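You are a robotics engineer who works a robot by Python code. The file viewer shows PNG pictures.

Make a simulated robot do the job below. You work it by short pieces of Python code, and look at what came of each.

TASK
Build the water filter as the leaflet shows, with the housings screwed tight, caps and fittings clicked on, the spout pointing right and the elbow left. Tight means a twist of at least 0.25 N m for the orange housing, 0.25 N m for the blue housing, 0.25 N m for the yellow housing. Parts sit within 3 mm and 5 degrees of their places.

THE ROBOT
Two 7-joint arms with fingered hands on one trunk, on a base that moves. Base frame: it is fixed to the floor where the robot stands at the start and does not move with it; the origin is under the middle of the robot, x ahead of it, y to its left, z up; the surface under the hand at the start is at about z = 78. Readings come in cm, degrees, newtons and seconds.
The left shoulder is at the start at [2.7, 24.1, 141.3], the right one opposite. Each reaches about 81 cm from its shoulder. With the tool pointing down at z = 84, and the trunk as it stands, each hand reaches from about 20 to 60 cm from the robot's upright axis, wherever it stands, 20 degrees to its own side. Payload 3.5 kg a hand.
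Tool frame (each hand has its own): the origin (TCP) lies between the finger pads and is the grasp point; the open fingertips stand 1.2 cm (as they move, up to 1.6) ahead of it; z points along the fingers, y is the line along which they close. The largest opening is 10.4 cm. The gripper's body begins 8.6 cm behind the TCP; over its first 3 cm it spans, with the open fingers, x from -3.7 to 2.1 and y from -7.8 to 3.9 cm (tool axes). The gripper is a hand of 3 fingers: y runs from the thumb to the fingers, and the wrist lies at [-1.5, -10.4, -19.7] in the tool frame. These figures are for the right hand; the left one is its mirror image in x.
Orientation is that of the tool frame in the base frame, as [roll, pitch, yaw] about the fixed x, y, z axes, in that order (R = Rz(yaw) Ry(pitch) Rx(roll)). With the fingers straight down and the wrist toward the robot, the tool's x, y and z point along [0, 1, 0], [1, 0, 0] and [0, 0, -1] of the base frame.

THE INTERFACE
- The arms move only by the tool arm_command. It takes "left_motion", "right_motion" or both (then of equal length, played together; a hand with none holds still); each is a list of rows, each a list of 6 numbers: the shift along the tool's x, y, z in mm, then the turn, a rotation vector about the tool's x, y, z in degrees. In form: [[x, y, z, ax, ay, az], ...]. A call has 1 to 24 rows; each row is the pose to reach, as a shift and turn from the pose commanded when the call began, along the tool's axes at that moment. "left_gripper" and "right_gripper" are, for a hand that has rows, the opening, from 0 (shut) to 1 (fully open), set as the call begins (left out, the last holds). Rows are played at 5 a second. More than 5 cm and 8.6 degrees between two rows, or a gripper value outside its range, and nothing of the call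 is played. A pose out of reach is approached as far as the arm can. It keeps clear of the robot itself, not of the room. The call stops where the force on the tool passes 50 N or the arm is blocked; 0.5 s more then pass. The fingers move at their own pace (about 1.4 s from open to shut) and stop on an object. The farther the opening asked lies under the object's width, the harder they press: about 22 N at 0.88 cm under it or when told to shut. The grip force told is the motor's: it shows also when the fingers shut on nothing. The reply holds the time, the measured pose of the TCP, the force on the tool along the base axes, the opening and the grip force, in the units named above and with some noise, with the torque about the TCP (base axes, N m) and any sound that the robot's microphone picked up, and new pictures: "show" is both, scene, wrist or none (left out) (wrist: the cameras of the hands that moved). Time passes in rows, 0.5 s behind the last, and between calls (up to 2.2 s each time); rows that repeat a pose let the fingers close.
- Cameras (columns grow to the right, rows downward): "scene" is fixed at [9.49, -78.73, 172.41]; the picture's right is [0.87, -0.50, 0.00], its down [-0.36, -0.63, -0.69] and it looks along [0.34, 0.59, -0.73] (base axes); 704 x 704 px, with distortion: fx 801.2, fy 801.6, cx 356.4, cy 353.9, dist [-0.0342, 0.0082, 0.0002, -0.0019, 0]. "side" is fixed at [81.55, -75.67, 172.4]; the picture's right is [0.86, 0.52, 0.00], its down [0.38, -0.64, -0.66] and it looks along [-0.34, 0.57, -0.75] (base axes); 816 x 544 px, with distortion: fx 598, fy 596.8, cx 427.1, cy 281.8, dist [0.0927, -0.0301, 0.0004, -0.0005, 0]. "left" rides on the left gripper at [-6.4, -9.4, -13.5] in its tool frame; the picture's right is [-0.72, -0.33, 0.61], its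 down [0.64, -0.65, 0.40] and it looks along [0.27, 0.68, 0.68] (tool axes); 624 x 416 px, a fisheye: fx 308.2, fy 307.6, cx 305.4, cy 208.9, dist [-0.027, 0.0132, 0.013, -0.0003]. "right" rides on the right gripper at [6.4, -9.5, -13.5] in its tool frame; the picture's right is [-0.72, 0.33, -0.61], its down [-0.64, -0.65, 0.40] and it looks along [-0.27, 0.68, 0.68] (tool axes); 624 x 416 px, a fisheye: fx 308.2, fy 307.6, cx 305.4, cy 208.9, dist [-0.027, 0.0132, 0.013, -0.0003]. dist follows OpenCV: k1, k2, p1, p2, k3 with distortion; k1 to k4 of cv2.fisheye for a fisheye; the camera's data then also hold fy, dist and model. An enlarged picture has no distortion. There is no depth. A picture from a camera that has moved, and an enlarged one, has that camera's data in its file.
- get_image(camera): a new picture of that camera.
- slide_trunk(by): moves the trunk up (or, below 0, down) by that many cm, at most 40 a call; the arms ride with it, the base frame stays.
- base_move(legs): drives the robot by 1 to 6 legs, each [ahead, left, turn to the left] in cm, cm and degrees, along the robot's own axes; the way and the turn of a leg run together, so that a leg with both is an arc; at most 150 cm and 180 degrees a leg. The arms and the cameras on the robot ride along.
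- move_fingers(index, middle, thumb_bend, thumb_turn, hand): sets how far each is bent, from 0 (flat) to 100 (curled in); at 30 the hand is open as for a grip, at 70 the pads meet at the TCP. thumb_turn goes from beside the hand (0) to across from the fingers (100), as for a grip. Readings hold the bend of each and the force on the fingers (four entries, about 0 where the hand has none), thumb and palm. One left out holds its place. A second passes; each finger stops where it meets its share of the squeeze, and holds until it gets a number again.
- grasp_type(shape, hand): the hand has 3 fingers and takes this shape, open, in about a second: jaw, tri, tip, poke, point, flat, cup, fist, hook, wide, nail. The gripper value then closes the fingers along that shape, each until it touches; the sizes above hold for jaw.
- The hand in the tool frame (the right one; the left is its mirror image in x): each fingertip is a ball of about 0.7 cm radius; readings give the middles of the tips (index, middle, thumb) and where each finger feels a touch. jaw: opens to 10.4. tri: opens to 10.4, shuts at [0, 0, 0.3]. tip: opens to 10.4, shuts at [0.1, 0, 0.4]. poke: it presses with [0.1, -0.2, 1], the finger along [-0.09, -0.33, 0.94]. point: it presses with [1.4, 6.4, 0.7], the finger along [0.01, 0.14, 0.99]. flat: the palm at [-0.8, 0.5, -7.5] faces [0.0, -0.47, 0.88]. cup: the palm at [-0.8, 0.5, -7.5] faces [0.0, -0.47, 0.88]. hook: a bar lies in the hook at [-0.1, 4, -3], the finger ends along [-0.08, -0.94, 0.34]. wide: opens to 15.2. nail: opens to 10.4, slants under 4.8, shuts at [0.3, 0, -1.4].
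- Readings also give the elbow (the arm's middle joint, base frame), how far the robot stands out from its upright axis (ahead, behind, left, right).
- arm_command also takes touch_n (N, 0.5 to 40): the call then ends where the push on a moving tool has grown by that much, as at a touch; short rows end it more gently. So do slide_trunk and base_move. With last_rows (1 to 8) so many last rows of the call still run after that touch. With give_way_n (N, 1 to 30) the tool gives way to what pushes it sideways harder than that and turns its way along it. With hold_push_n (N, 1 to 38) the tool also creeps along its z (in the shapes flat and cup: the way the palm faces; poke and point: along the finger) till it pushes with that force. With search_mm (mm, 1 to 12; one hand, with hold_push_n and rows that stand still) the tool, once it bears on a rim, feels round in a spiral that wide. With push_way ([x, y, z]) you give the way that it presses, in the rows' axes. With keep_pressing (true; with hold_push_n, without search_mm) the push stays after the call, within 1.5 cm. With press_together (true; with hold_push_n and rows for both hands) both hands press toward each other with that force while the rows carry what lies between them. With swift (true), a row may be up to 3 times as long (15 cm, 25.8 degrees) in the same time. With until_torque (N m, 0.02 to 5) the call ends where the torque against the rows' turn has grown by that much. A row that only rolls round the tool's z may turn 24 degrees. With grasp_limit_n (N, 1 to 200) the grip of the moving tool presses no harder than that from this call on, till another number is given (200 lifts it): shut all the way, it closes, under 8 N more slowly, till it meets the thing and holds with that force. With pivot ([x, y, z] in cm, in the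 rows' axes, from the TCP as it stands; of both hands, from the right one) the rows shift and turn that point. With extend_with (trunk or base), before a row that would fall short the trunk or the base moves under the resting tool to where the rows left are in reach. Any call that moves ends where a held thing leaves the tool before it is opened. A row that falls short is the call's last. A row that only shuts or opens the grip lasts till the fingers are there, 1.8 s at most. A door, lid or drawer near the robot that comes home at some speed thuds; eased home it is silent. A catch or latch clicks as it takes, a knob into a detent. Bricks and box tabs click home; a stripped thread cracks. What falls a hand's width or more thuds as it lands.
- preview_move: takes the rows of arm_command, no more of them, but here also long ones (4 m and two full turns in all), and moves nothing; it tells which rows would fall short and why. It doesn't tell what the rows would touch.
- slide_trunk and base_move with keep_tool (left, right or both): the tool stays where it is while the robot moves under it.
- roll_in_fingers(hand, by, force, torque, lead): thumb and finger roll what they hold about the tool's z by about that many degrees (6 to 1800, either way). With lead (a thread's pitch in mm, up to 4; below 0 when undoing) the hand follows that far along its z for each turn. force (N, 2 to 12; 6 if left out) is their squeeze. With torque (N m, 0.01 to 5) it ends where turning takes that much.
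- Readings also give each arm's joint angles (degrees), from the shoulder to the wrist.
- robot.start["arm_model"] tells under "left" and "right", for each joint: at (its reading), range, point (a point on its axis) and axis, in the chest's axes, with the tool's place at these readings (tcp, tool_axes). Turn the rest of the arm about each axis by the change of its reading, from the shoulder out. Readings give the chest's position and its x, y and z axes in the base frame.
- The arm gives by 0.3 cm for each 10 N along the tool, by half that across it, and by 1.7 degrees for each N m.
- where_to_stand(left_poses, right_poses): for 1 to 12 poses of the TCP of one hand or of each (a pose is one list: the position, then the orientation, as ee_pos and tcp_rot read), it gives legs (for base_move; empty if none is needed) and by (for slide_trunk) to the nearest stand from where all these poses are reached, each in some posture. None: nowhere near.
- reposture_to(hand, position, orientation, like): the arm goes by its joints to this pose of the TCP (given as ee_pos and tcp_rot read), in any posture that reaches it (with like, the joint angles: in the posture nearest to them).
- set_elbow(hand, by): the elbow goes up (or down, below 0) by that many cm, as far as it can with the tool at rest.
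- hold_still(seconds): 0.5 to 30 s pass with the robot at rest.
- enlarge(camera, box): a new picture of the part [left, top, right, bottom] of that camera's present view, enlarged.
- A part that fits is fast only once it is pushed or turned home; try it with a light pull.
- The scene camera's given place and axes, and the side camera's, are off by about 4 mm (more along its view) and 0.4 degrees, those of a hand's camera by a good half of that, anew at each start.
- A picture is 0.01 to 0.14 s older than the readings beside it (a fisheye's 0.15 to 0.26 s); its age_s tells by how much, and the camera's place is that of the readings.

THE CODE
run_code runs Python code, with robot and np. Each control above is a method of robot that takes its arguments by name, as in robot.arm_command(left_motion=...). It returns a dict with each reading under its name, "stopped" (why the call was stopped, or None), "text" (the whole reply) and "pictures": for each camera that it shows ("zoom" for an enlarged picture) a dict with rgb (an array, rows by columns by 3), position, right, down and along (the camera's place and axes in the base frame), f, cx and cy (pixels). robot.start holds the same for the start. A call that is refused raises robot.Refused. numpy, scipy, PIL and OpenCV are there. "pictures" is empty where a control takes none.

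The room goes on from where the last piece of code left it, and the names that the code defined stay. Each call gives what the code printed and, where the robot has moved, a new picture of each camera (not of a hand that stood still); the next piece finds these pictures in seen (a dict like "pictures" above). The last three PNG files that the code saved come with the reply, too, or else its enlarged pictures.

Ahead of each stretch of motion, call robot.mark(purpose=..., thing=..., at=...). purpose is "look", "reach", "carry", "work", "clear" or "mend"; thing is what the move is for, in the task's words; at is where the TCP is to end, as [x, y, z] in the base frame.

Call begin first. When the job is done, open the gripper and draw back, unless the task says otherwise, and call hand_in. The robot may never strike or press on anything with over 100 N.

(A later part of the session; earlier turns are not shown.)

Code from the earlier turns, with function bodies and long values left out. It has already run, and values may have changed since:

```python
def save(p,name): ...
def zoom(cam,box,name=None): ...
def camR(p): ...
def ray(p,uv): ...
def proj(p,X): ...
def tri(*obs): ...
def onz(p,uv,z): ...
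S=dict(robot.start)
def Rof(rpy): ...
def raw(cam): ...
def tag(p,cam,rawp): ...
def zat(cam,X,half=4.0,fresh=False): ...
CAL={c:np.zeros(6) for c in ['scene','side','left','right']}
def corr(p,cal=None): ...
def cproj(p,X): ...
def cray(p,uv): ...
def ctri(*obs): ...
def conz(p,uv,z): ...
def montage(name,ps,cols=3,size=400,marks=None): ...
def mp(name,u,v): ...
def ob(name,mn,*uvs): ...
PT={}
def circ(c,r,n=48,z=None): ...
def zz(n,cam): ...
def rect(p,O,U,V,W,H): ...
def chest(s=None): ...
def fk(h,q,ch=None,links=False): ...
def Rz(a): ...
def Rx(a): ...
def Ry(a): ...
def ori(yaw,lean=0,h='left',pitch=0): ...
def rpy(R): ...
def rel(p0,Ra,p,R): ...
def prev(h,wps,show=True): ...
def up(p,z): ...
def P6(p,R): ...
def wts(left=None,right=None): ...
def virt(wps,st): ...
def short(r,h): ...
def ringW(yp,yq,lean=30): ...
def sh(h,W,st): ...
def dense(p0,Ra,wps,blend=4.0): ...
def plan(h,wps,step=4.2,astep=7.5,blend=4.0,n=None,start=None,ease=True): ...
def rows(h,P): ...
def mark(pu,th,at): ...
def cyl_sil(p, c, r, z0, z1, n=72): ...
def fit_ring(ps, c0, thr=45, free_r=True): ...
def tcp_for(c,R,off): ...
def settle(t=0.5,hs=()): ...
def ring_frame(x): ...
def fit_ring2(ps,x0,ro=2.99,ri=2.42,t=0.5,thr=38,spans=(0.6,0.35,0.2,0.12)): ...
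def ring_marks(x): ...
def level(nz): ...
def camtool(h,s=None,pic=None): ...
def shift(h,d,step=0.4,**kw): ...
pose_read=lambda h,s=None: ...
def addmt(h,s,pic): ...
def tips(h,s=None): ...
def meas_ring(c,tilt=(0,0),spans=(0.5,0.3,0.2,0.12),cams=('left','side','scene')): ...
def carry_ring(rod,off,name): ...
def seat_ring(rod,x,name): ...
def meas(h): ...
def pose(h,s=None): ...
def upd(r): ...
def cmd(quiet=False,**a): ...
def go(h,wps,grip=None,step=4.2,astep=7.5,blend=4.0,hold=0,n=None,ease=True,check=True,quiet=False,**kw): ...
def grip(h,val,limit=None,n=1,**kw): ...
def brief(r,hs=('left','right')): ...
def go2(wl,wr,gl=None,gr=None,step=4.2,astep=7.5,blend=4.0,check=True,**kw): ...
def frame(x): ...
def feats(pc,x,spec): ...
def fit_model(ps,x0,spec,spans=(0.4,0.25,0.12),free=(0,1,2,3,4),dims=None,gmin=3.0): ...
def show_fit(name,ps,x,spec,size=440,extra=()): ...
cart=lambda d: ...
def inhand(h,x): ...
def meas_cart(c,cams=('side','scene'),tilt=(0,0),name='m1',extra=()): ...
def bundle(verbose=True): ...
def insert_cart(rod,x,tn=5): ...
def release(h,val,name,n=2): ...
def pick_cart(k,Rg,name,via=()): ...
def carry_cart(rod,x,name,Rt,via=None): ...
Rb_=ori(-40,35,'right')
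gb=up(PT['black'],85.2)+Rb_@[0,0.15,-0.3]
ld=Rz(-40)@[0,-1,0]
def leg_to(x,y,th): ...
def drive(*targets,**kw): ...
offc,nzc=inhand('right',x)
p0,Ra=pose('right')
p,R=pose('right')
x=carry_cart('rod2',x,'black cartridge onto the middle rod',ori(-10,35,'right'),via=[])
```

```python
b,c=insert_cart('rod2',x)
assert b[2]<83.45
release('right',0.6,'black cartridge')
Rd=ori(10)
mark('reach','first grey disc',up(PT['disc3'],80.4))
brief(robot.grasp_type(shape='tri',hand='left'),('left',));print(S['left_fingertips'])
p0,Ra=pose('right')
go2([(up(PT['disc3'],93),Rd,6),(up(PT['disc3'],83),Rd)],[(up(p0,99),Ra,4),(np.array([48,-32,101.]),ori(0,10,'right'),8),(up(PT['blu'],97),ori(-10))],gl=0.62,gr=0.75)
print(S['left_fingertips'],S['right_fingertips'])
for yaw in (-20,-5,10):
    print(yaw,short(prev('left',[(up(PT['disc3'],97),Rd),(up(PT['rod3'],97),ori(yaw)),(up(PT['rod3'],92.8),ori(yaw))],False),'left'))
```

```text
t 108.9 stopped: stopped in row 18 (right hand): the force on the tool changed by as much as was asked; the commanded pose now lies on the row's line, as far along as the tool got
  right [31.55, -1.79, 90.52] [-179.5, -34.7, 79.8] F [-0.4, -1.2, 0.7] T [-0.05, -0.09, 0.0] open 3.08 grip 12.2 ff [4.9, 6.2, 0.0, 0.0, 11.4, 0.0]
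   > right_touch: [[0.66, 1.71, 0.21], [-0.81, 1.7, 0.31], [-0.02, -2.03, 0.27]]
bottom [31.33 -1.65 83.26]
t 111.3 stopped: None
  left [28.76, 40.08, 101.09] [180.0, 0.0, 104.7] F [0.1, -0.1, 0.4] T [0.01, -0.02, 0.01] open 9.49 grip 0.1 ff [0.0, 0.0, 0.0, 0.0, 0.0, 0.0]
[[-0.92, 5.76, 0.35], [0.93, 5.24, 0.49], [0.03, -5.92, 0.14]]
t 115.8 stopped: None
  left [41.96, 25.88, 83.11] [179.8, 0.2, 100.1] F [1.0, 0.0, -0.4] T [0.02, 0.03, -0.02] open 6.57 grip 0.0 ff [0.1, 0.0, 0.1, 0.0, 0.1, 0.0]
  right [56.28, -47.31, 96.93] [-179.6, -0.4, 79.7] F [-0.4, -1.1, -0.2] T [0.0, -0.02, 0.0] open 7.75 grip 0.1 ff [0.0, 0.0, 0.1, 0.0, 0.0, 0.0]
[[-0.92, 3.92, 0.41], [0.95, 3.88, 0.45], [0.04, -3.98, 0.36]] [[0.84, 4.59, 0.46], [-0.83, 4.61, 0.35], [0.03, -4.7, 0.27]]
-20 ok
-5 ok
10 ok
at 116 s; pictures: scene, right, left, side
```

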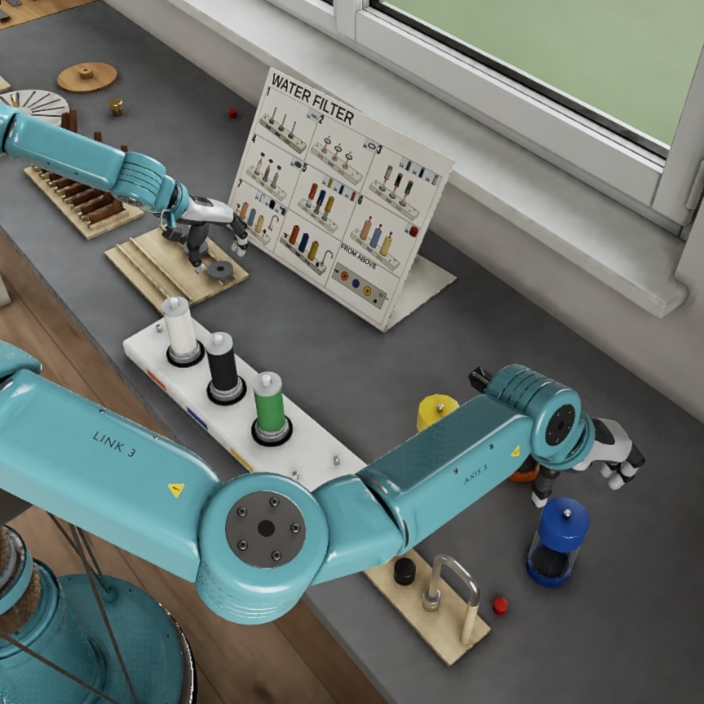

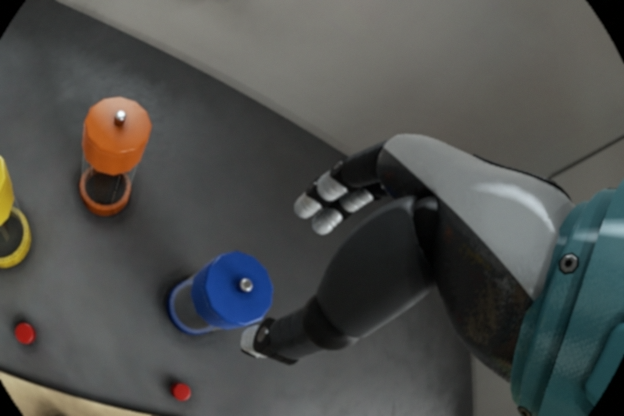

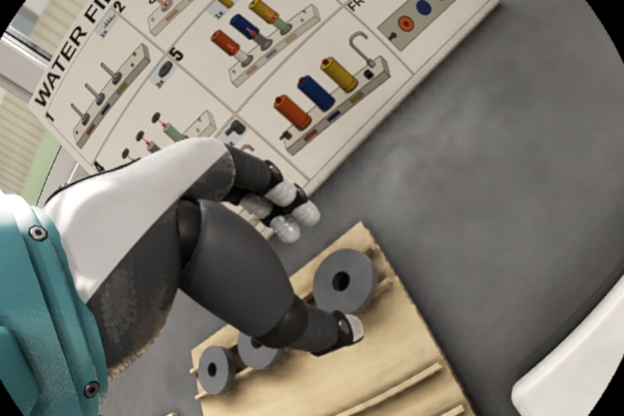

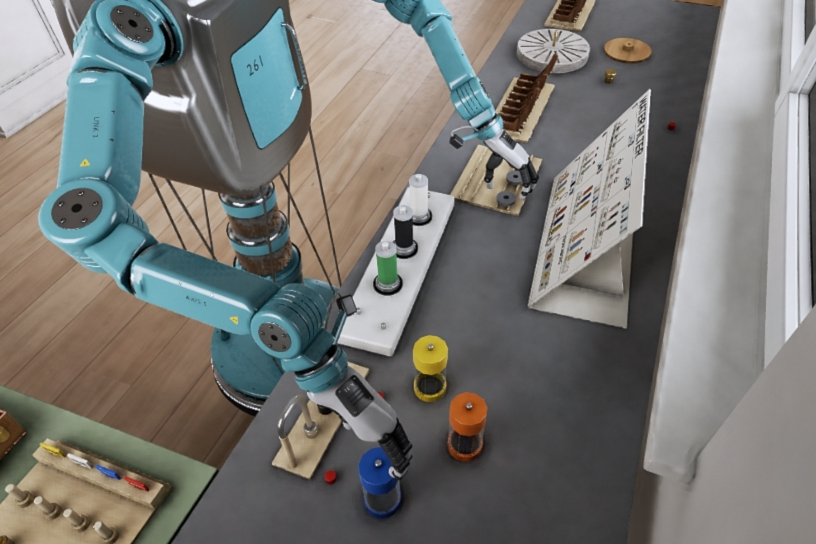

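```python
disc=lambda d:[('far',d[0],0),('full',d[1],0),('near',d[0],-d[2]),('near',d[0],0)]
for cam in CAL: raw(cam)
ps=[zat(c,PT['disc3'],3.5) for c in ['side','scene']]
x,e,n=fit_model(ps,[*PT['disc3'],0,0],disc,dims=[2.25,.68,.8],free=(0,1,2),gmin=1.5);print(x,e,n,PT['disc3'])
DISC=disc(x[5:]);DH=x[7]
def meas_disc(c,cams=('side','scene','left'),extra=(),free=(0,1,2,3,4)):
    for cam in CAL: raw(cam)
    ps=[zat(cam,np.array(c)-[0,0,0.5],3.8) for cam in cams]
    x,e,n=fit_model(ps,[*c,0,0],DISC,spans=(0.4,0.25,0.12),gmin=1.5,free=free);print('disc',x,e,n,*inhand('left',x))
    show_fit('m1',ps,x,DISC,extra=extra,size=400);return x
def grab_disc(k):
    g=up(PT[k],80.42)+Rd@[0,0.15,0]
    go('left',[(g,Rd)],step=1.1,touch_n=3)
    print(g,pose('left')[0])
    if S['stopped'] is not None:
        assert pose('left')[0][2]<80.7
    grip('left',0.2,7)
    return meas_disc(PT[k]+[-.1,0,0.03])
x=grab_disc('disc3')
```

```text
[41.8  25.94 80.45  0.    0.    2.25  0.67  0.81] 0.008 198 [41.8  25.91 80.47]
t 117.3 stopped: None
  left [41.69, 25.84, 80.41] [-179.8, -0.1, 100.2] F [0.2, 0.2, 0.1] T [0.01, -0.01, -0.04] open 6.57 grip 0.0 ff [0.0, 0.0, 0.1, 0.1, 0.0, 0.0]
[41.94 25.93 80.42] [41.86 25.91 80.4 ]
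t 118.6 stopped: None
  left [41.7, 25.86, 80.44] [-179.8, -0.1, 100.2] F [0.2, -0.7, -0.4] T [0.01, -0.01, 0.0] open 3.87 grip 5.1 ff [2.2, 3.4, 0.0, 0.1, 5.3, 0.0]
   > left_mean force: [0.14, 0.04, -0.02]
   > left_touch: [[-0.69, 1.99, 0.43], [0.69, 1.99, 0.46], [0.02, -2.36, 0.3]]
disc [41.7  25.88 80.54 -0.91 -0.2 ] 0.011 271 [-0.01 -0.14 -0.14] [ 0.02 -0.   -1.  ]
at 119 s; pictures: scene, left, side, m1.png
```

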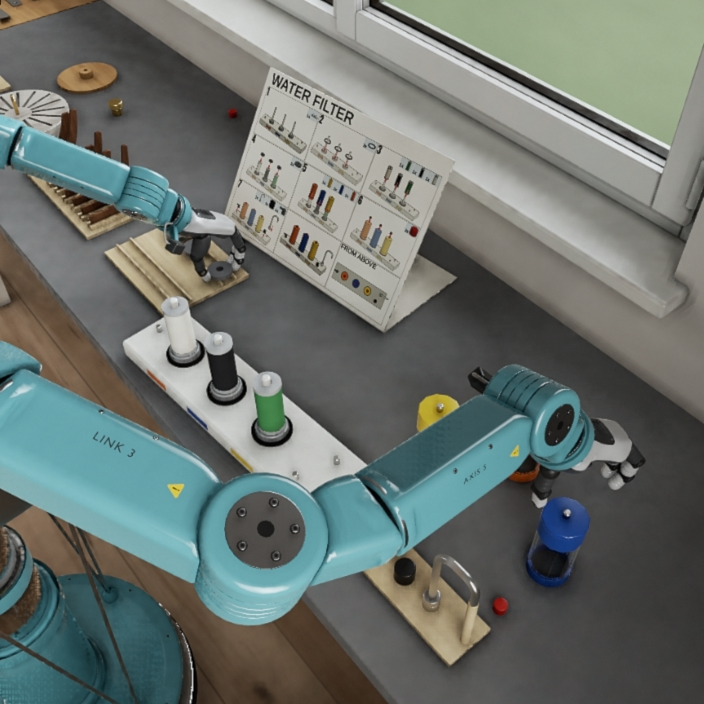

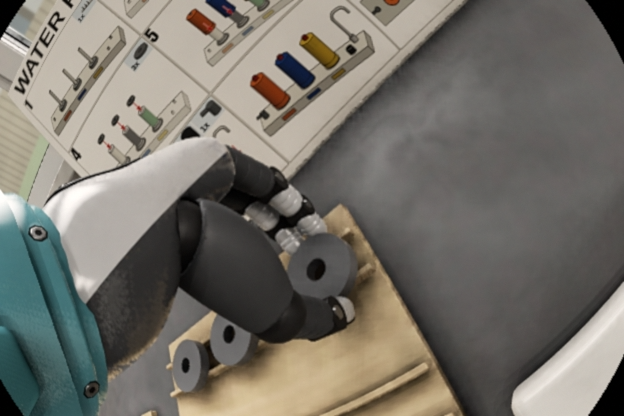

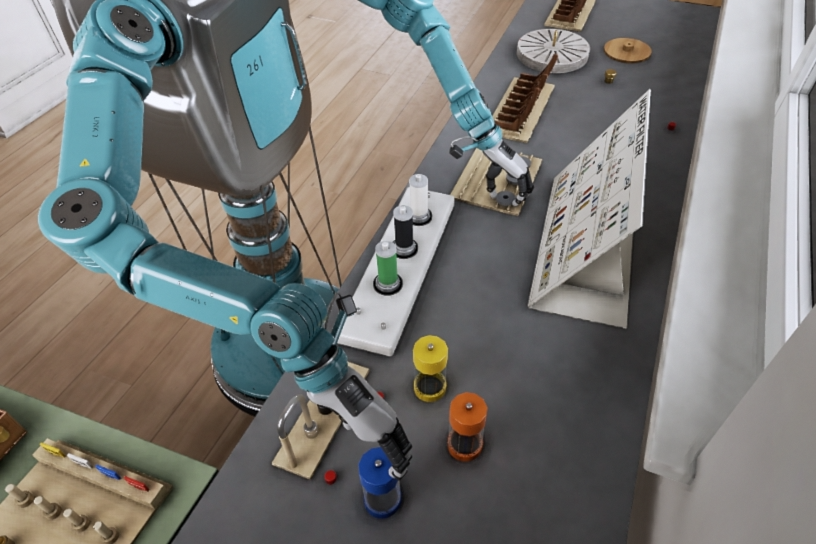

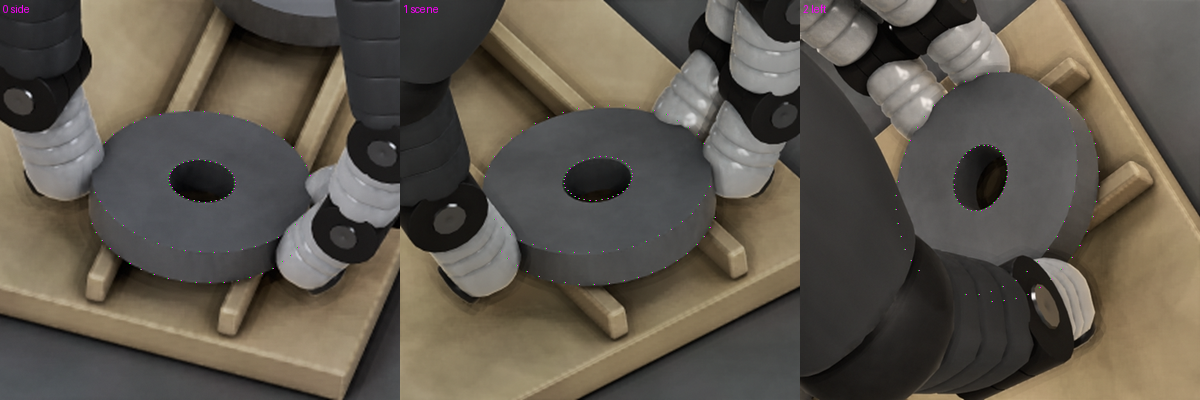

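```python
def carry_disc(rod,x,name,Rt):
    offc,nzc=inhand('left',x);bot=offc-nzc*DH
    p0,Ra=pose('left');Rt=level(Rt@nzc)@Rt
    t=tcp_for(PT[rod]+[0,0,0.7],Rt,bot);d=t-p0;d[2]=0;d/=np.linalg.norm(d)
    mark('carry',name,tcp_for(up(PT[rod],92.2),Rt,bot))
    go('left',[(p0+[0,0,3],Ra,1.5),(up(p0,98)+d*3,Ra,8),(t-d*2.5+[0,0,2.5],Rt,2.5),(t,Rt)],hold=1)
    p,R=pose('left');x=meas_disc(p+R@offc,extra=[PT[rod]]);print(PT[rod],'predicted bottom',p+R@bot,'measured',x[:3]-frame(x)[:,2]*DH)
    return x
x=carry_disc('rod3',x,'first grey disc onto the green cartridge',ori(-5))
```

```text
t 121.9 stopped: None
  left [33.86, -11.84, 94.7] [-179.9, -1.1, 84.8] F [0.5, 0.1, -0.1] T [-0.01, -0.03, 0.0] open 3.77 grip 4.6 ff [1.6, 3.4, 0.0, 0.1, 4.8, 0.1]
   > left_touch: [[-0.64, 1.9, 0.4], [0.72, 1.99, 0.41], [0.13, -2.29, 0.31]]
disc [ 33.73 -11.95  94.88   0.2    0.02] 0.012 267 [-0.08 -0.2  -0.15] [ 0.02 -0.   -1.  ]
[ 33.9  -11.87  93.4 ] predicted bottom [ 33.8  -11.88  94.06] measured [ 33.73 -11.94  94.07]
at 122 s; pictures: scene, left, side, m1.png
```

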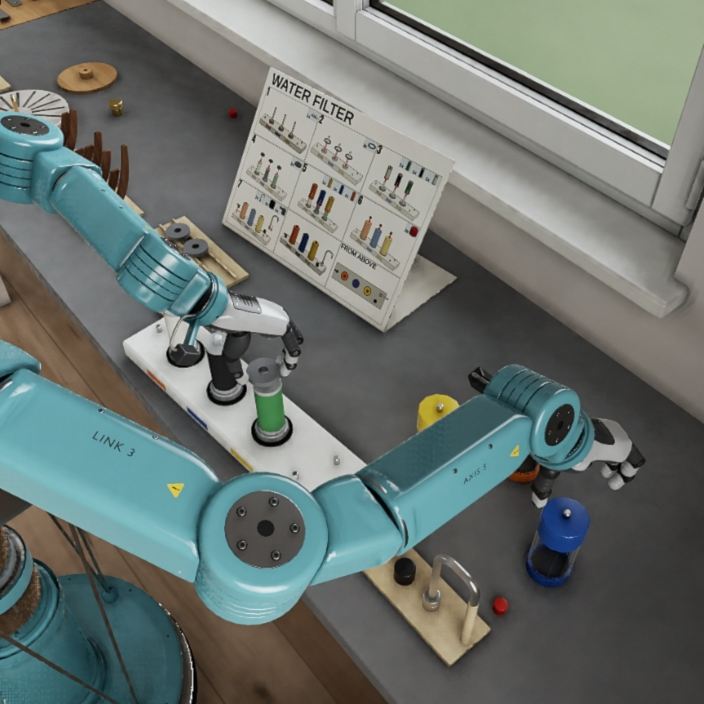

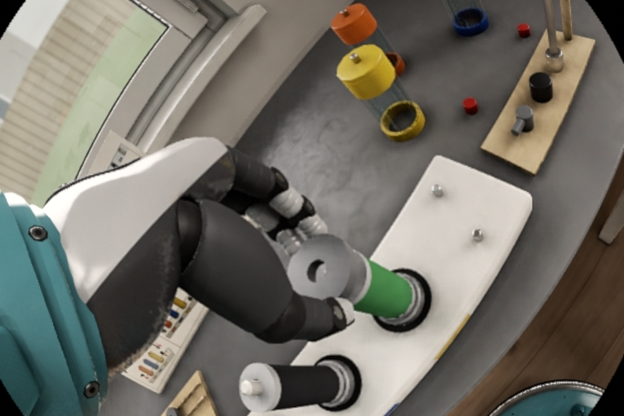

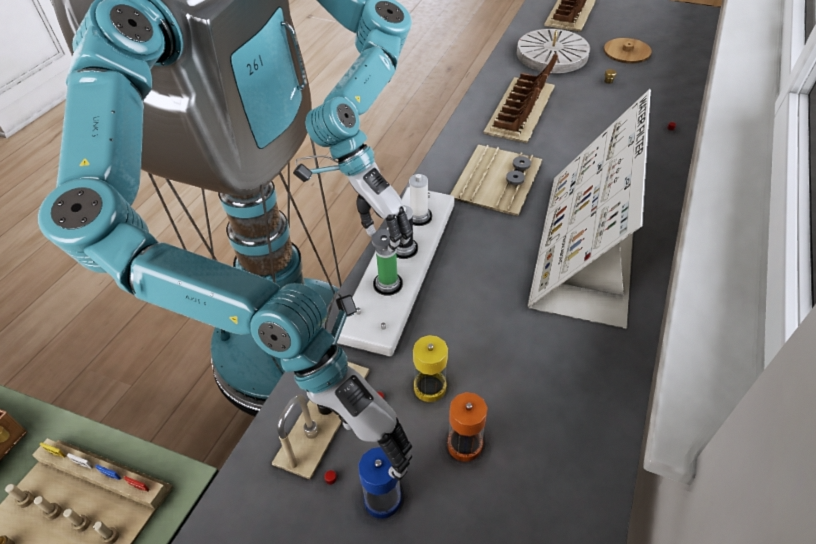

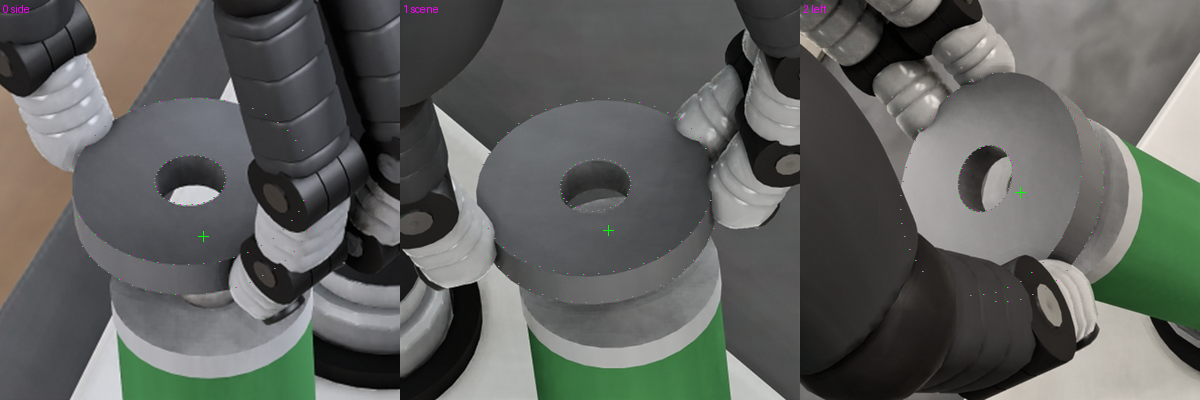

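```python
def seat_disc(rod,x,name):
    offc,nzc=inhand('left',x);bot=offc-nzc*DH;p,R=pose('left')
    go('left',[(tcp_for(PT[rod]+[0,0,0.25],R,bot),R,0.15),(tcp_for(up(PT[rod],91.95),R,bot),R)],step=0.35,touch_n=2.5)
    p,R=pose('left');b=p+R@bot;print('bottom',b)
    if b[2]<92.45:
        release('left',0.6,name);meas_disc(up(PT[rod],93.0));return True
    meas_disc(p+R@offc);return False
ok=seat_disc('rod3',x,'first grey disc')
```

```text
t 124.1 stopped: stopped in row 8 (left hand): the force on the tool changed by as much as was asked; the commanded pose now lies on the row's line, as far along as the tool got
  left [34.01, -11.67, 92.84] [-179.9, -1.1, 84.8] F [0.2, 0.6, 1.2] T [-0.02, -0.02, 0.02] open 3.7 grip 6.1 ff [2.3, 3.4, 0.0, 0.0, 5.8, 0.1]
   > left_touch: [[-0.84, 1.97, 0.41], [0.78, 1.92, 0.34], [-0.01, -2.3, 0.28]]
bottom [ 33.83 -11.74  92.18]
disc [ 33.9  -11.81  92.98  -0.08  -0.03] 0.019 282 [-0.16 -0.13 -0.17] [ 0.02 -0.   -1.  ]
at 126 s; pictures: scene, left, side, m1.png
```

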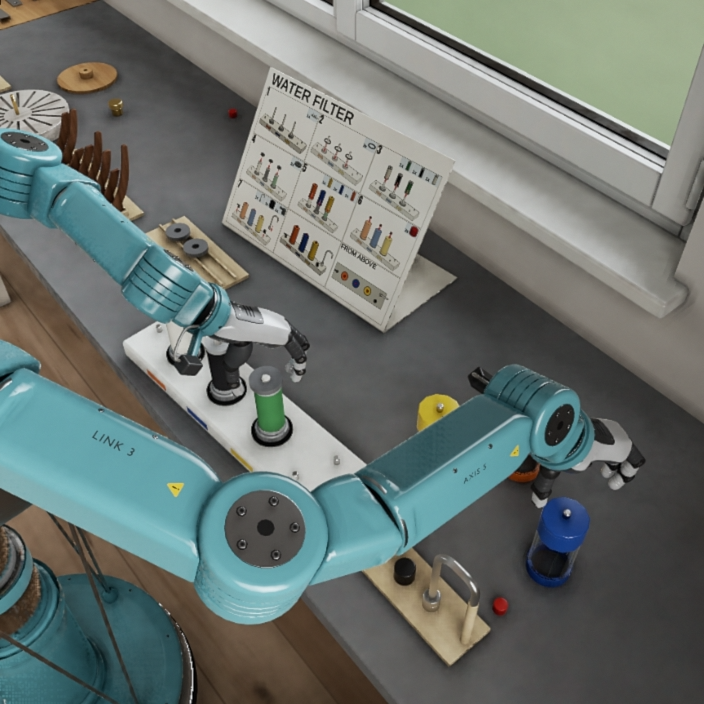

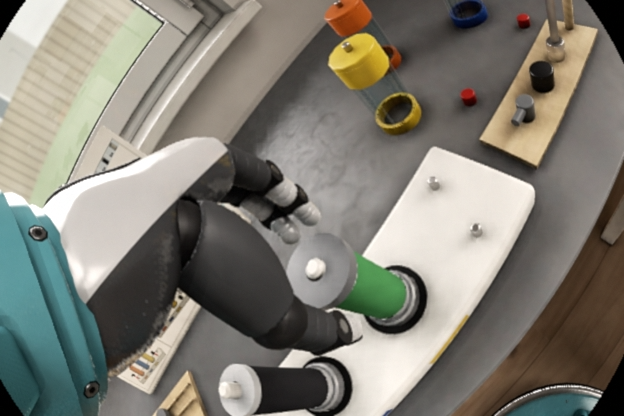

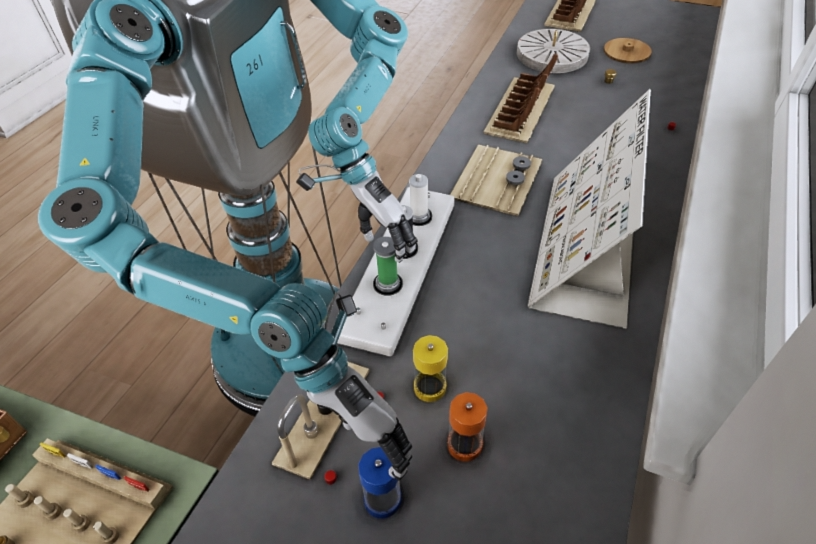

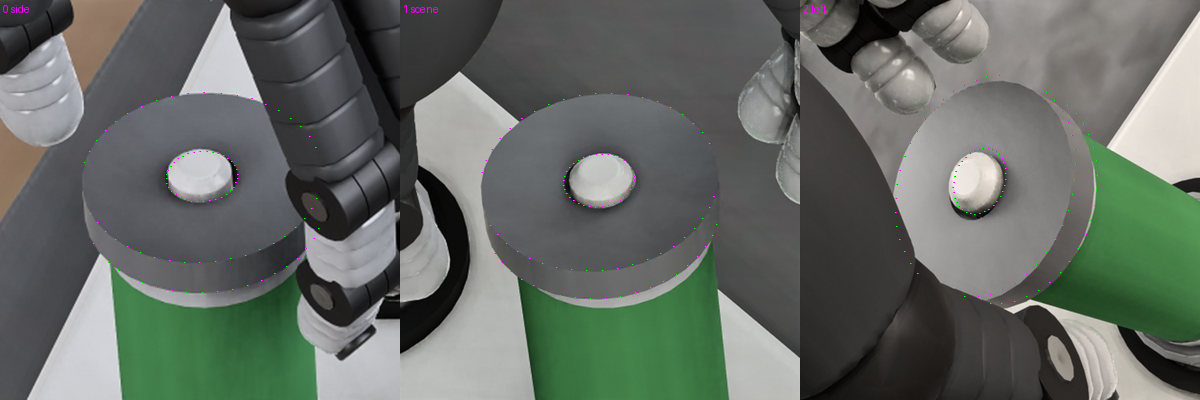

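```python
def fetch_disc(k,name):
    p0,Ra=pose('left');g=up(PT[k],80.42)+Rd@[0,0.15,0]
    mark('reach',name,g)
    go('left',[(up(p0,98),Ra,3),(up(g,96)+[-1,-4,0],Rd,8),(g+[0,0,2.3],Rd)],grip=0.62)
    return grab_disc(k)
x=fetch_disc('disc_mid','second grey disc')
assert S['left_grasp_force']>3 and abs(x[3])<4 and abs(x[4])<4
x=carry_disc('rod2',x,'second grey disc onto the black cartridge',ori(0))
```

```text
t 129.2 stopped: None
  left [40.35, 33.86, 82.71] [-179.7, -0.2, 99.7] F [0.5, 0.0, 0.1] T [-0.02, -0.01, 0.0] open 6.49 grip 0.1 ff [0.1, 0.1, 0.0, 0.0, 0.0, 0.1]
t 130.6 stopped: None
  left [40.61, 33.97, 80.44] [179.8, 0.0, 100.1] F [0.0, -0.2, -0.3] T [0.01, -0.01, 0.03] open 6.49 grip 0.1 ff [0.0, 0.0, 0.0, 0.1, 0.0, 0.0]
[40.48 33.97 80.42] [40.53 33.98 80.47]
t 131.8 stopped: None
  left [40.62, 33.98, 80.47] [179.8, 0.0, 100.1] F [0.6, 0.2, -0.4] T [0.01, 0.01, 0.04] open 3.79 grip 5.1 ff [2.2, 2.3, 0.0, 0.0, 4.4, 0.0]
   > left_mean force: [-0.03, 0.11, 0.26]
   > left_touch: [[-0.7, 1.97, 0.39], [0.75, 1.93, 0.49], [0.1, -2.3, 0.26]]
disc [40.41 34.04 80.47  1.15 -0.01] 0.012 274 [ 0.08 -0.13  0.03] [-0.02 -0.   -1.  ]
t 135.0 stopped: None
  left [31.56, -1.86, 94.79] [179.9, 1.0, 90.1] F [-0.7, 0.3, 0.2] T [-0.02, 0.01, -0.04] open 3.67 grip 5.2 ff [2.3, 2.9, 0.0, 0.0, 5.0, 0.0]
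   > left_touch: [[-0.86, 1.93, 0.41], [0.66, 2.02, 0.41], [0.12, -2.29, 0.32]]
disc [31.38 -1.8  94.83 -0.69 -0.05] 0.015 263 [ 0.04 -0.18 -0.03] [-0.01  0.   -1.  ]
[31.33 -1.76 93.38] predicted bottom [31.43 -1.76 93.97] measured [31.38 -1.81 94.03]
at 135 s; pictures: scene, left, side, m1.png
```

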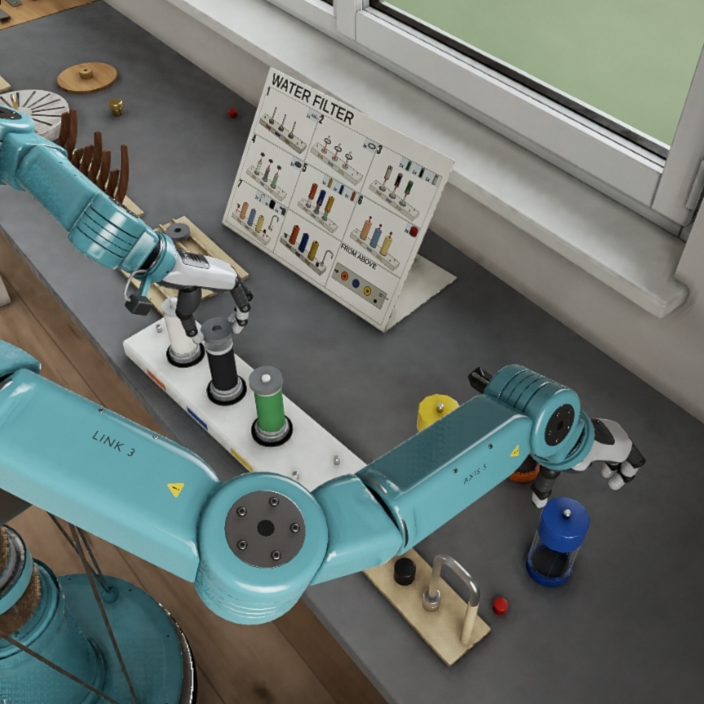

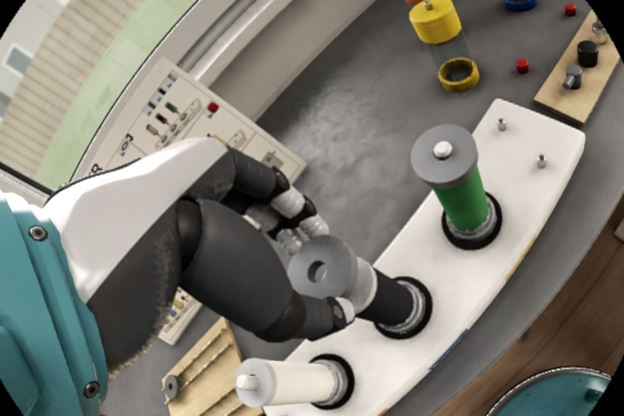

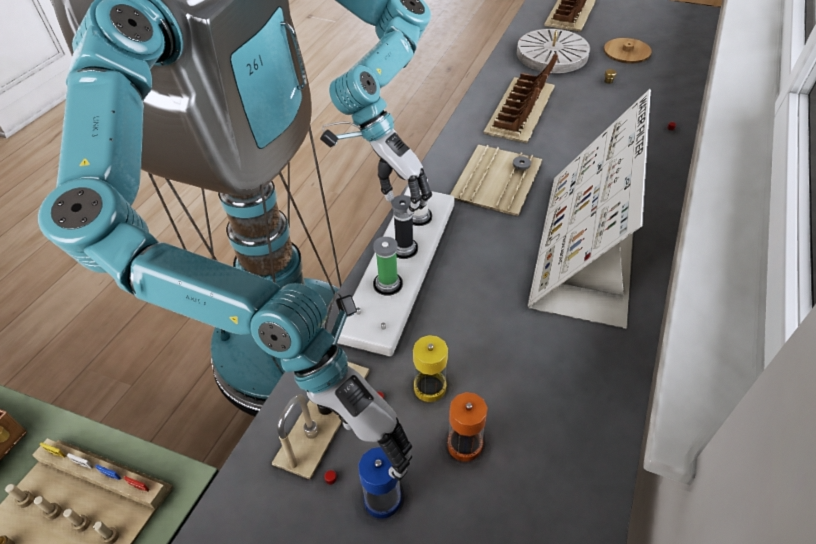

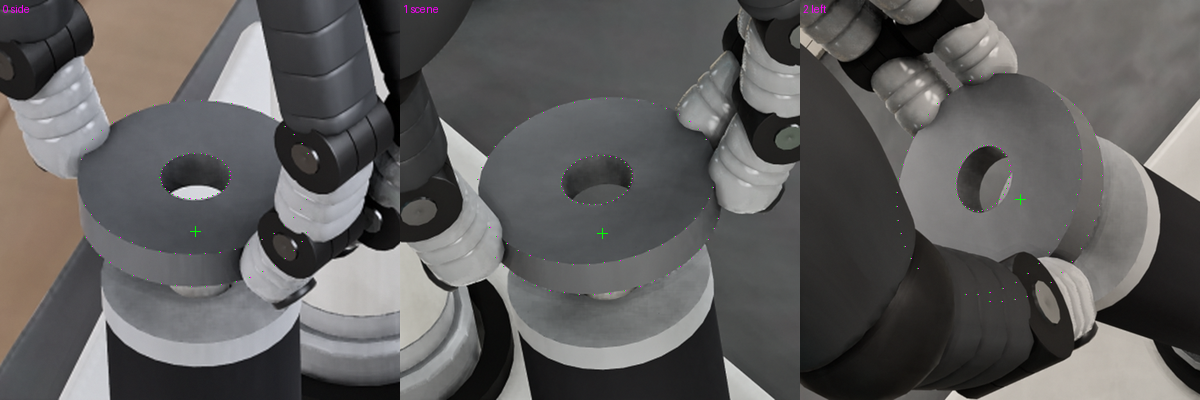

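```python
assert seat_disc('rod2',x,'second grey disc')
x=fetch_disc('disc_far','third grey disc')
assert S['left_grasp_force']>3 and abs(x[3])<4 and abs(x[4])<4
x=carry_disc('rod1',x,'third grey disc onto the white cartridge',ori(5))
```

```text
t 137.3 stopped: stopped in row 8 (left hand): the force on the tool changed by as much as was asked; the commanded pose now lies on the row's line, as far along as the tool got
  left [31.51, -1.82, 92.92] [179.8, 1.2, 90.0] F [-1.3, 0.7, 0.5] T [-0.01, 0.01, -0.02] open 3.8 grip 6.4 ff [3.1, 2.9, 0.0, 0.1, 5.6, 0.0]
   > left_touch: [[-0.77, 1.86, 0.4], [0.81, 1.97, 0.38], [0.13, -2.24, 0.3]]
bottom [31.35 -1.72 92.1 ]
disc [31.32 -1.72 92.94 -0.03  0.21] 0.029 265 [ 0.04 -0.21 -0.06] [-0.02  0.01 -1.  ]
t 142.2 stopped: None
  left [39.28, 40.01, 82.72] [-180.0, 0.2, 100.0] F [-0.1, -0.4, 0.9] T [0.02, -0.03, -0.02] open 6.34 grip 0.1 ff [0.1, 0.0, 0.1, 0.0, 0.0, 0.1]
t 143.6 stopped: None
  left [39.3, 39.89, 80.27] [-180.0, -0.2, 100.2] F [0.7, -0.3, -1.0] T [0.04, 0.0, 0.01] open 6.34 grip 0.1 ff [0.0, 0.0, 0.1, 0.0, 0.0, 0.0]
[39.35 39.97 80.42] [39.36 39.93 80.38]
t 144.9 stopped: None
  left [39.3, 39.9, 80.31] [-180.0, -0.2, 100.2] F [0.1, 0.4, -0.6] T [0.04, -0.02, -0.01] open 3.89 grip 5.0 ff [1.9, 3.4, 0.0, 0.0, 5.1, 0.1]
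   > left_mean force: [-0.16, -0.05, 0.07]
   > left_touch: [[-0.72, 2.1, 0.34], [0.83, 1.98, 0.39], [0.07, -2.27, 0.3]]
disc [39.26 39.84 80.65 -0.77 -0.31] 0.014 267 [-0.05 -0.11 -0.27] [ 0.02 -0.   -1.  ]
t 147.9 stopped: None
  left [28.69, 8.5, 94.63] [-179.7, -0.8, 95.0] F [0.6, -0.3, 0.9] T [0.01, -0.02, 0.0] open 3.57 grip 7.0 ff [2.5, 4.4, 0.1, 0.1, 6.5, 0.1]
   > left_touch: [[-0.64, 2.07, 0.44], [0.81, 2.04, 0.36], [0.15, -2.34, 0.34]]
disc [28.58  8.41 94.79  1.66  0.11] 0.026 263 [-0.02 -0.14 -0.13] [-0.02 -0.01 -1.  ]
[28.69  8.46 93.37] predicted bottom [28.6   8.37 94.12] measured [28.57  8.43 93.99]
at 148 s; pictures: scene, left, side, m1.png
```

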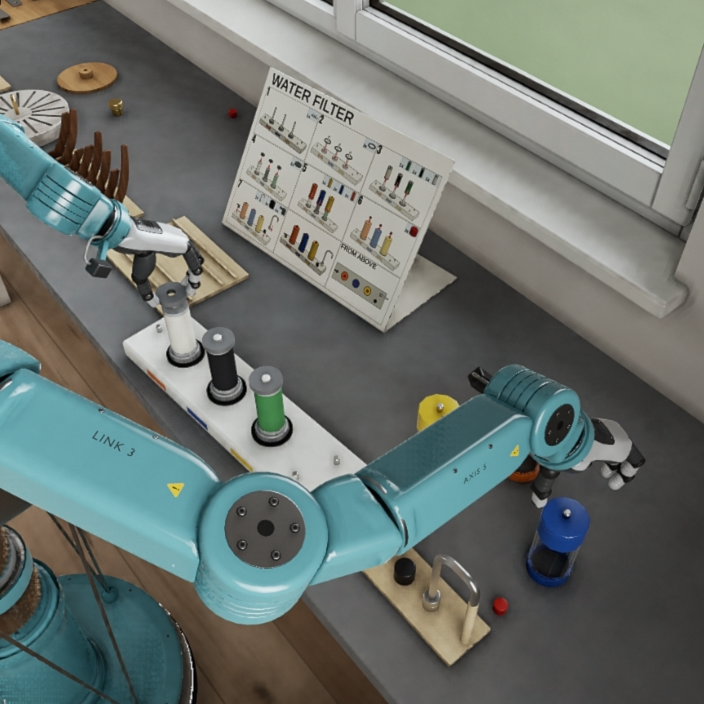

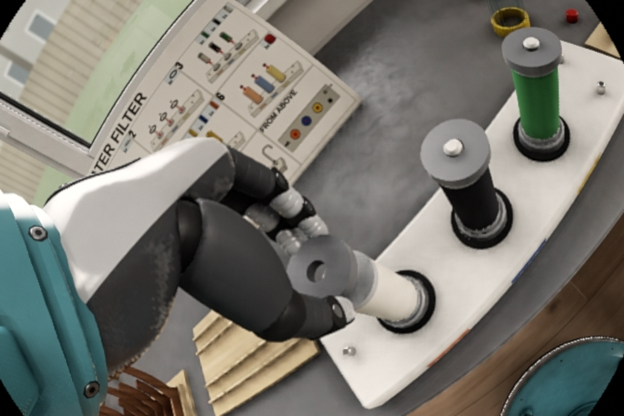

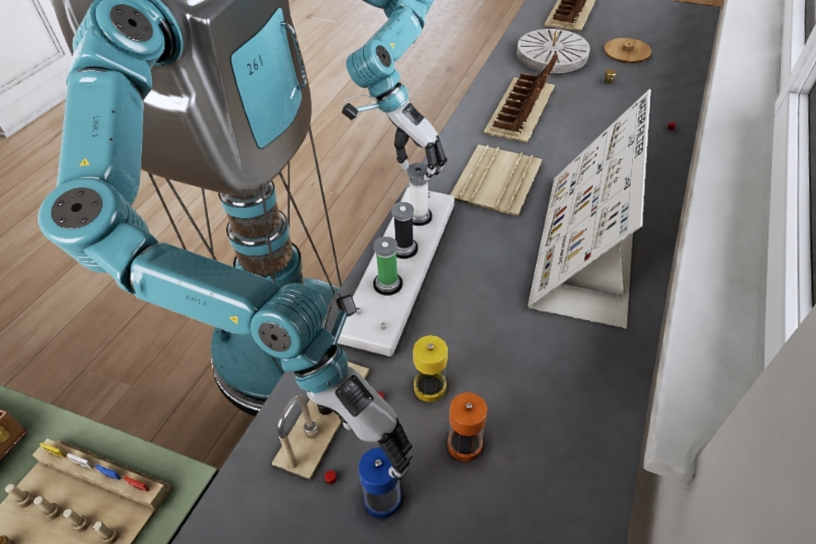

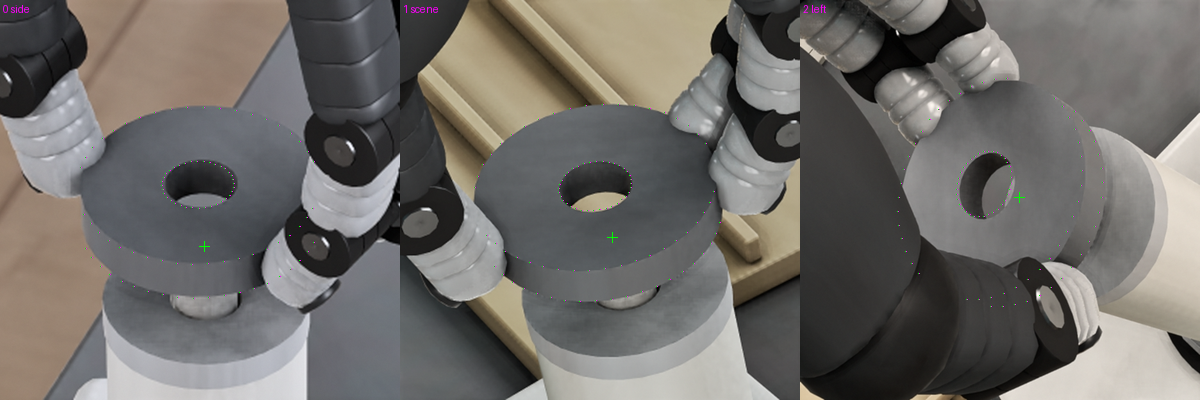

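```python
x=meas_disc(x[:3],cams=('side','scene'));print(x[:3]-frame(x)[:,2]*DH,PT['rod1'])
assert seat_disc('rod1',x,'third grey disc')
hous=lambda d:[('far',d[0],-d[1]-0.15),('full',0.3,0),('side',d[2],-d[1]-0.8,-d[1]-3),('near',d[3],-d[4]),('near',d[3],-d[5]),('side',d[3],-d[5]-.2,-d[4]+.2)]
for cam in CAL: raw(cam)
ps=[zat(c,PT['org']-[0,0,6.5],8.5) for c in ['side','right']]+[zat('scene',PT['blu']-[0,0,6.5],8.5)]
x,e,n=fit_model(ps[:2],[*PT['org'],0,0],hous,dims=[2.75,0.9,2.8,2.95,13.15,11.6],free=(0,1),gmin=2);print(x,e,n,PT['org'])
montage('m2',ps,cols=3,size=500,marks={0:[feats(corr(ps[0]),x,hous(x[5:]))[0]],1:[feats(corr(ps[1]),x,hous(x[5:]))[0]],2:[]})
```

```text
disc [28.59  8.45 94.78  1.57 -0.12] 0.016 186 [ 0.02 -0.12 -0.11] [-0.01 -0.01 -1.  ]
[28.59  8.47 93.97] [28.69  8.46 93.37]
t 150.1 stopped: stopped in row 8 (left hand): the force on the tool changed by as much as was asked; the commanded pose now lies on the row's line, as far along as the tool got
  left [28.94, 8.62, 92.8] [-179.7, -0.8, 95.0] F [-0.2, -0.5, 1.3] T [-0.01, 0.01, 0.01] open 3.58 grip 5.8 ff [2.0, 3.8, 0.0, 0.0, 5.8, 0.0]
   > left_touch: [[-0.77, 2.03, 0.38], [0.82, 2.11, 0.33], [0.23, -2.36, 0.26]]
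bottom [28.75  8.59 92.13]
disc [28.66  8.51 92.98 -0.09 -0.04] 0.019 282 [-0.04 -0.15 -0.17] [ 0.01 -0.01 -1.  ]
[ 63.03 -32.53  91.35   0.     0.     2.8    0.95   2.88   2.88  13.2   11.63] 0.015 247 [ 63.02 -32.54  91.35]
at 152 s; pictures: scene, left, side, m1.png, m2.png
```

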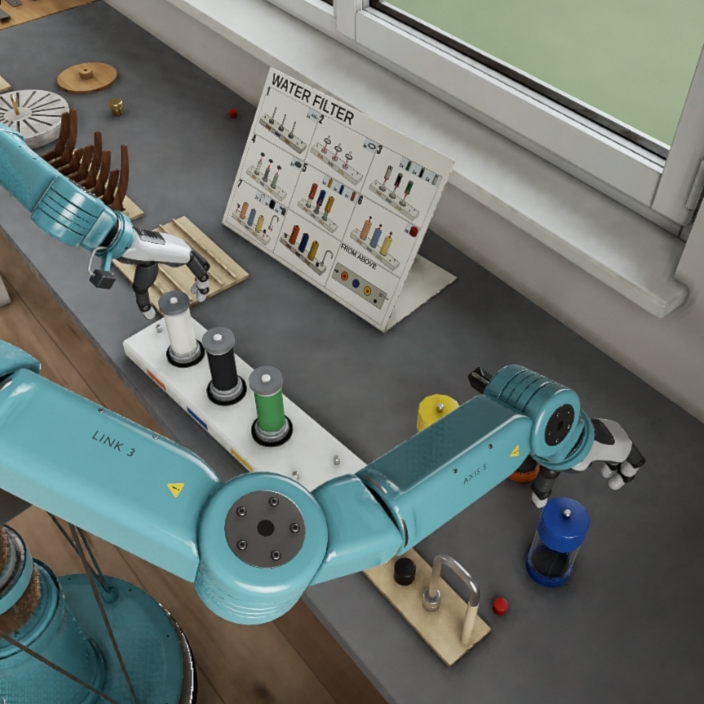

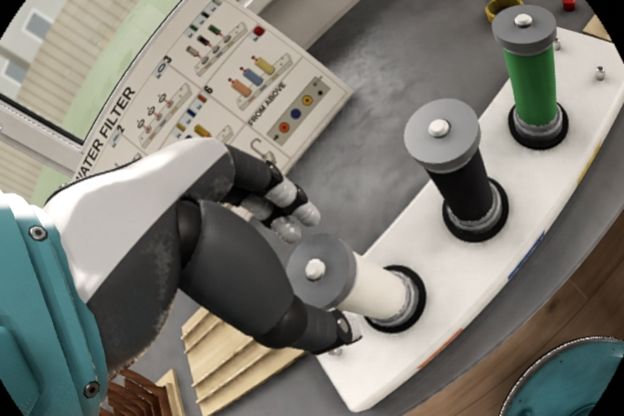

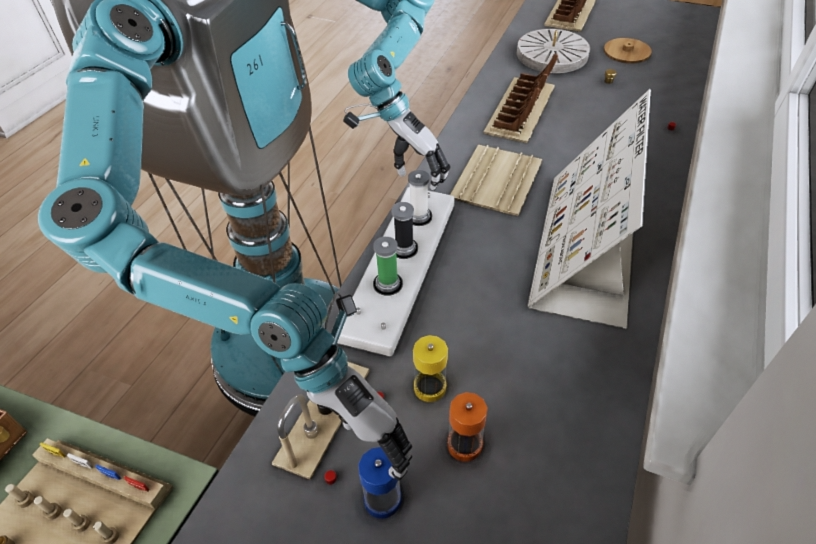

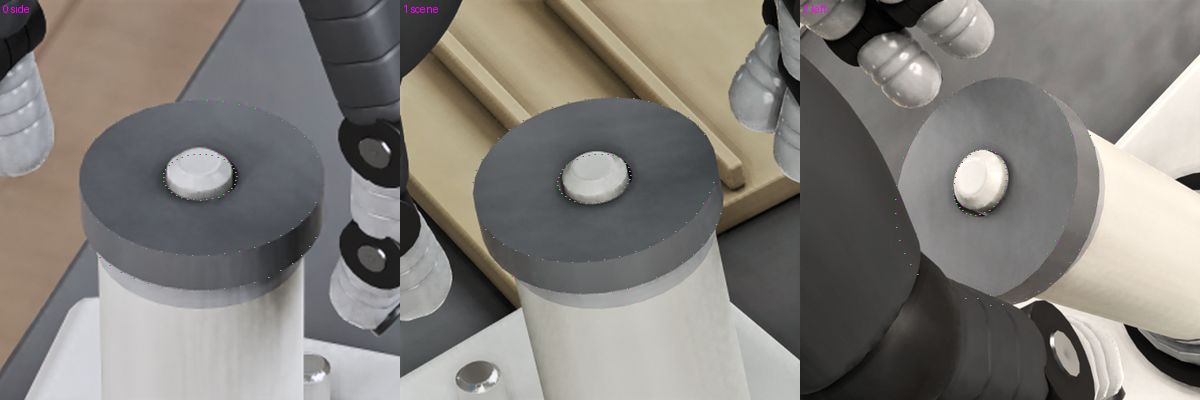

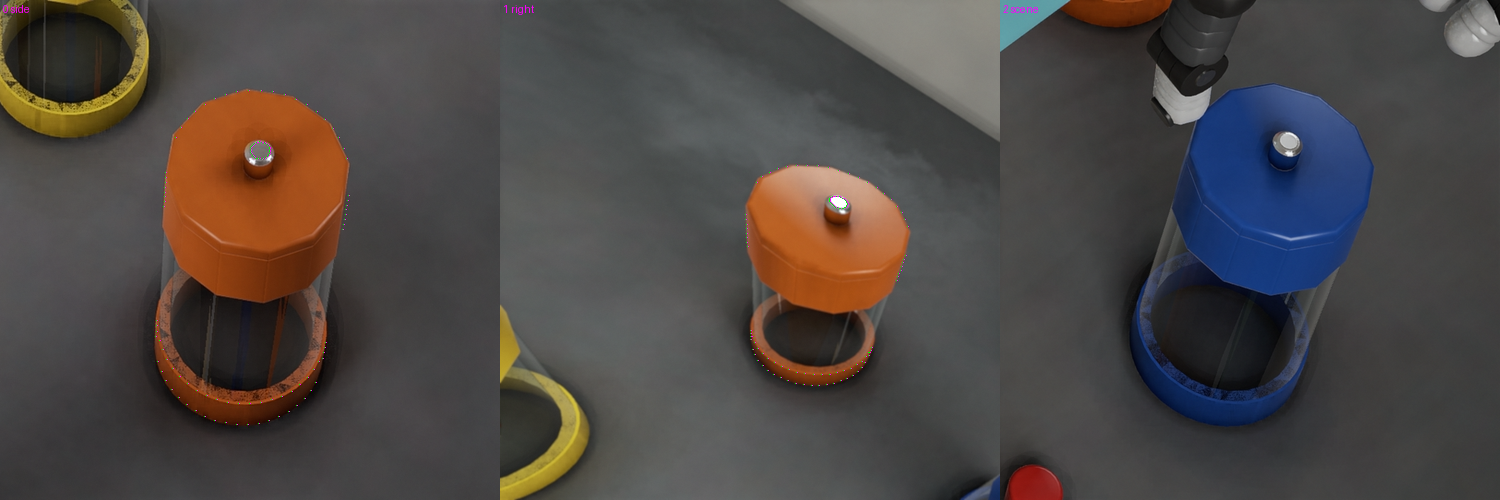

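```python
hous2=lambda d:[('far',2.8,-1.1),('full',0.3,0),('side',2.84,-1.6,-3.8),('near',d[0],-13.2),('near',d[0],-11.63),('full',d[1],-11.63),('side',d[0],-11.8,-13.0)]
x,e,n=fit_model(ps[:2],[*PT['org'],0,0],hous2,dims=[2.88,2.38],free=(0,1),gmin=2);print(x,e,n)
HOUS=hous2(x[5:]);HH=13.2
def meas_h(c,cams=('side','scene'),tilt=(0,0),extra=(),free=(0,1,2,3,4),spans=(0.5,0.3,0.12),spec=None):
    for cam in CAL: raw(cam)
    spec=spec or HOUS
    ps=[zat(cam,np.array(c)-[0,0,7],8.5) for cam in cams]
    x,e,n=fit_model(ps,[*c,*tilt],spec,spans=spans,gmin=2,free=free);print('housing',x,e,n,'bottom',x[:3]-frame(x)[:,2]*HH,*inhand('right',x))
    show_fit('m1',ps,x,spec,extra=extra,size=460);return x
x=meas_h(PT['blu'],cams=('scene','right'),free=(0,1));print(PT['blu'])
Rh=ori(-10);g=up(PT['blu'],88.7)+Rh@[0,0.15,0]
p0,Ra=pose('left')
mark('reach','blue housing',g)
go2([(up(p0,99),Ra,4),(np.array([24,31,101.]),ori(-40))],[(g,Rh)])
print(pose('right')[0],g)
grip('right',0.1,20)
x=meas_h(PT['blu'],cams=('side','scene','right'))
```

```text
[ 63.02 -32.53  91.35   0.     0.     2.89   2.4 ] 0.018 302
housing [ 56.41 -47.2   91.36   0.     0.  ] 0.021 298 bottom [ 56.41 -47.2   78.16] [0.03 0.12 5.51] [ 0.   -0.01 -1.  ]
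[ 56.35 -47.22  91.36]
t 153.7 stopped: None
  left [24.15, 31.06, 101.13] [179.9, -0.3, 50.1] F [-0.5, 0.8, -0.2] T [0.01, 0.01, -0.01] open 6.37 grip 0.1 ff [0.0, 0.1, 0.0, 0.1, 0.1, 0.0]
  right [56.45, -47.21, 88.71] [179.9, 0.0, 79.9] F [-0.7, 0.2, -0.7] T [-0.03, -0.04, 0.04] open 7.75 grip 0.1 ff [0.0, 0.0, 0.1, 0.0, 0.0, 0.1]
[ 56.49 -47.2   88.69] [ 56.49 -47.24  88.7 ]
t 154.9 stopped: None
  right [56.43, -47.23, 88.72] [-180.0, 0.0, 79.9] F [-0.2, 0.5, -0.6] T [0.03, 0.01, 0.03] open 4.87 grip 20.8 ff [8.4, 7.8, 0.0, 0.1, 16.5, 0.1]
   > right_mean force: [0.19, 0.1, 0.45]
   > right_touch: [[0.68, 2.75, 0.42], [-0.76, 2.67, 0.38], [0.01, -2.97, 0.31]]
housing [ 56.29 -47.22  91.21   0.25   0.12] 0.03 363 bottom [ 56.26 -47.16  78.01] [-0.06 -0.17 -2.52] [-0.  0. -1.]
at 155 s; pictures: scene, right, left, side, m1.png
```

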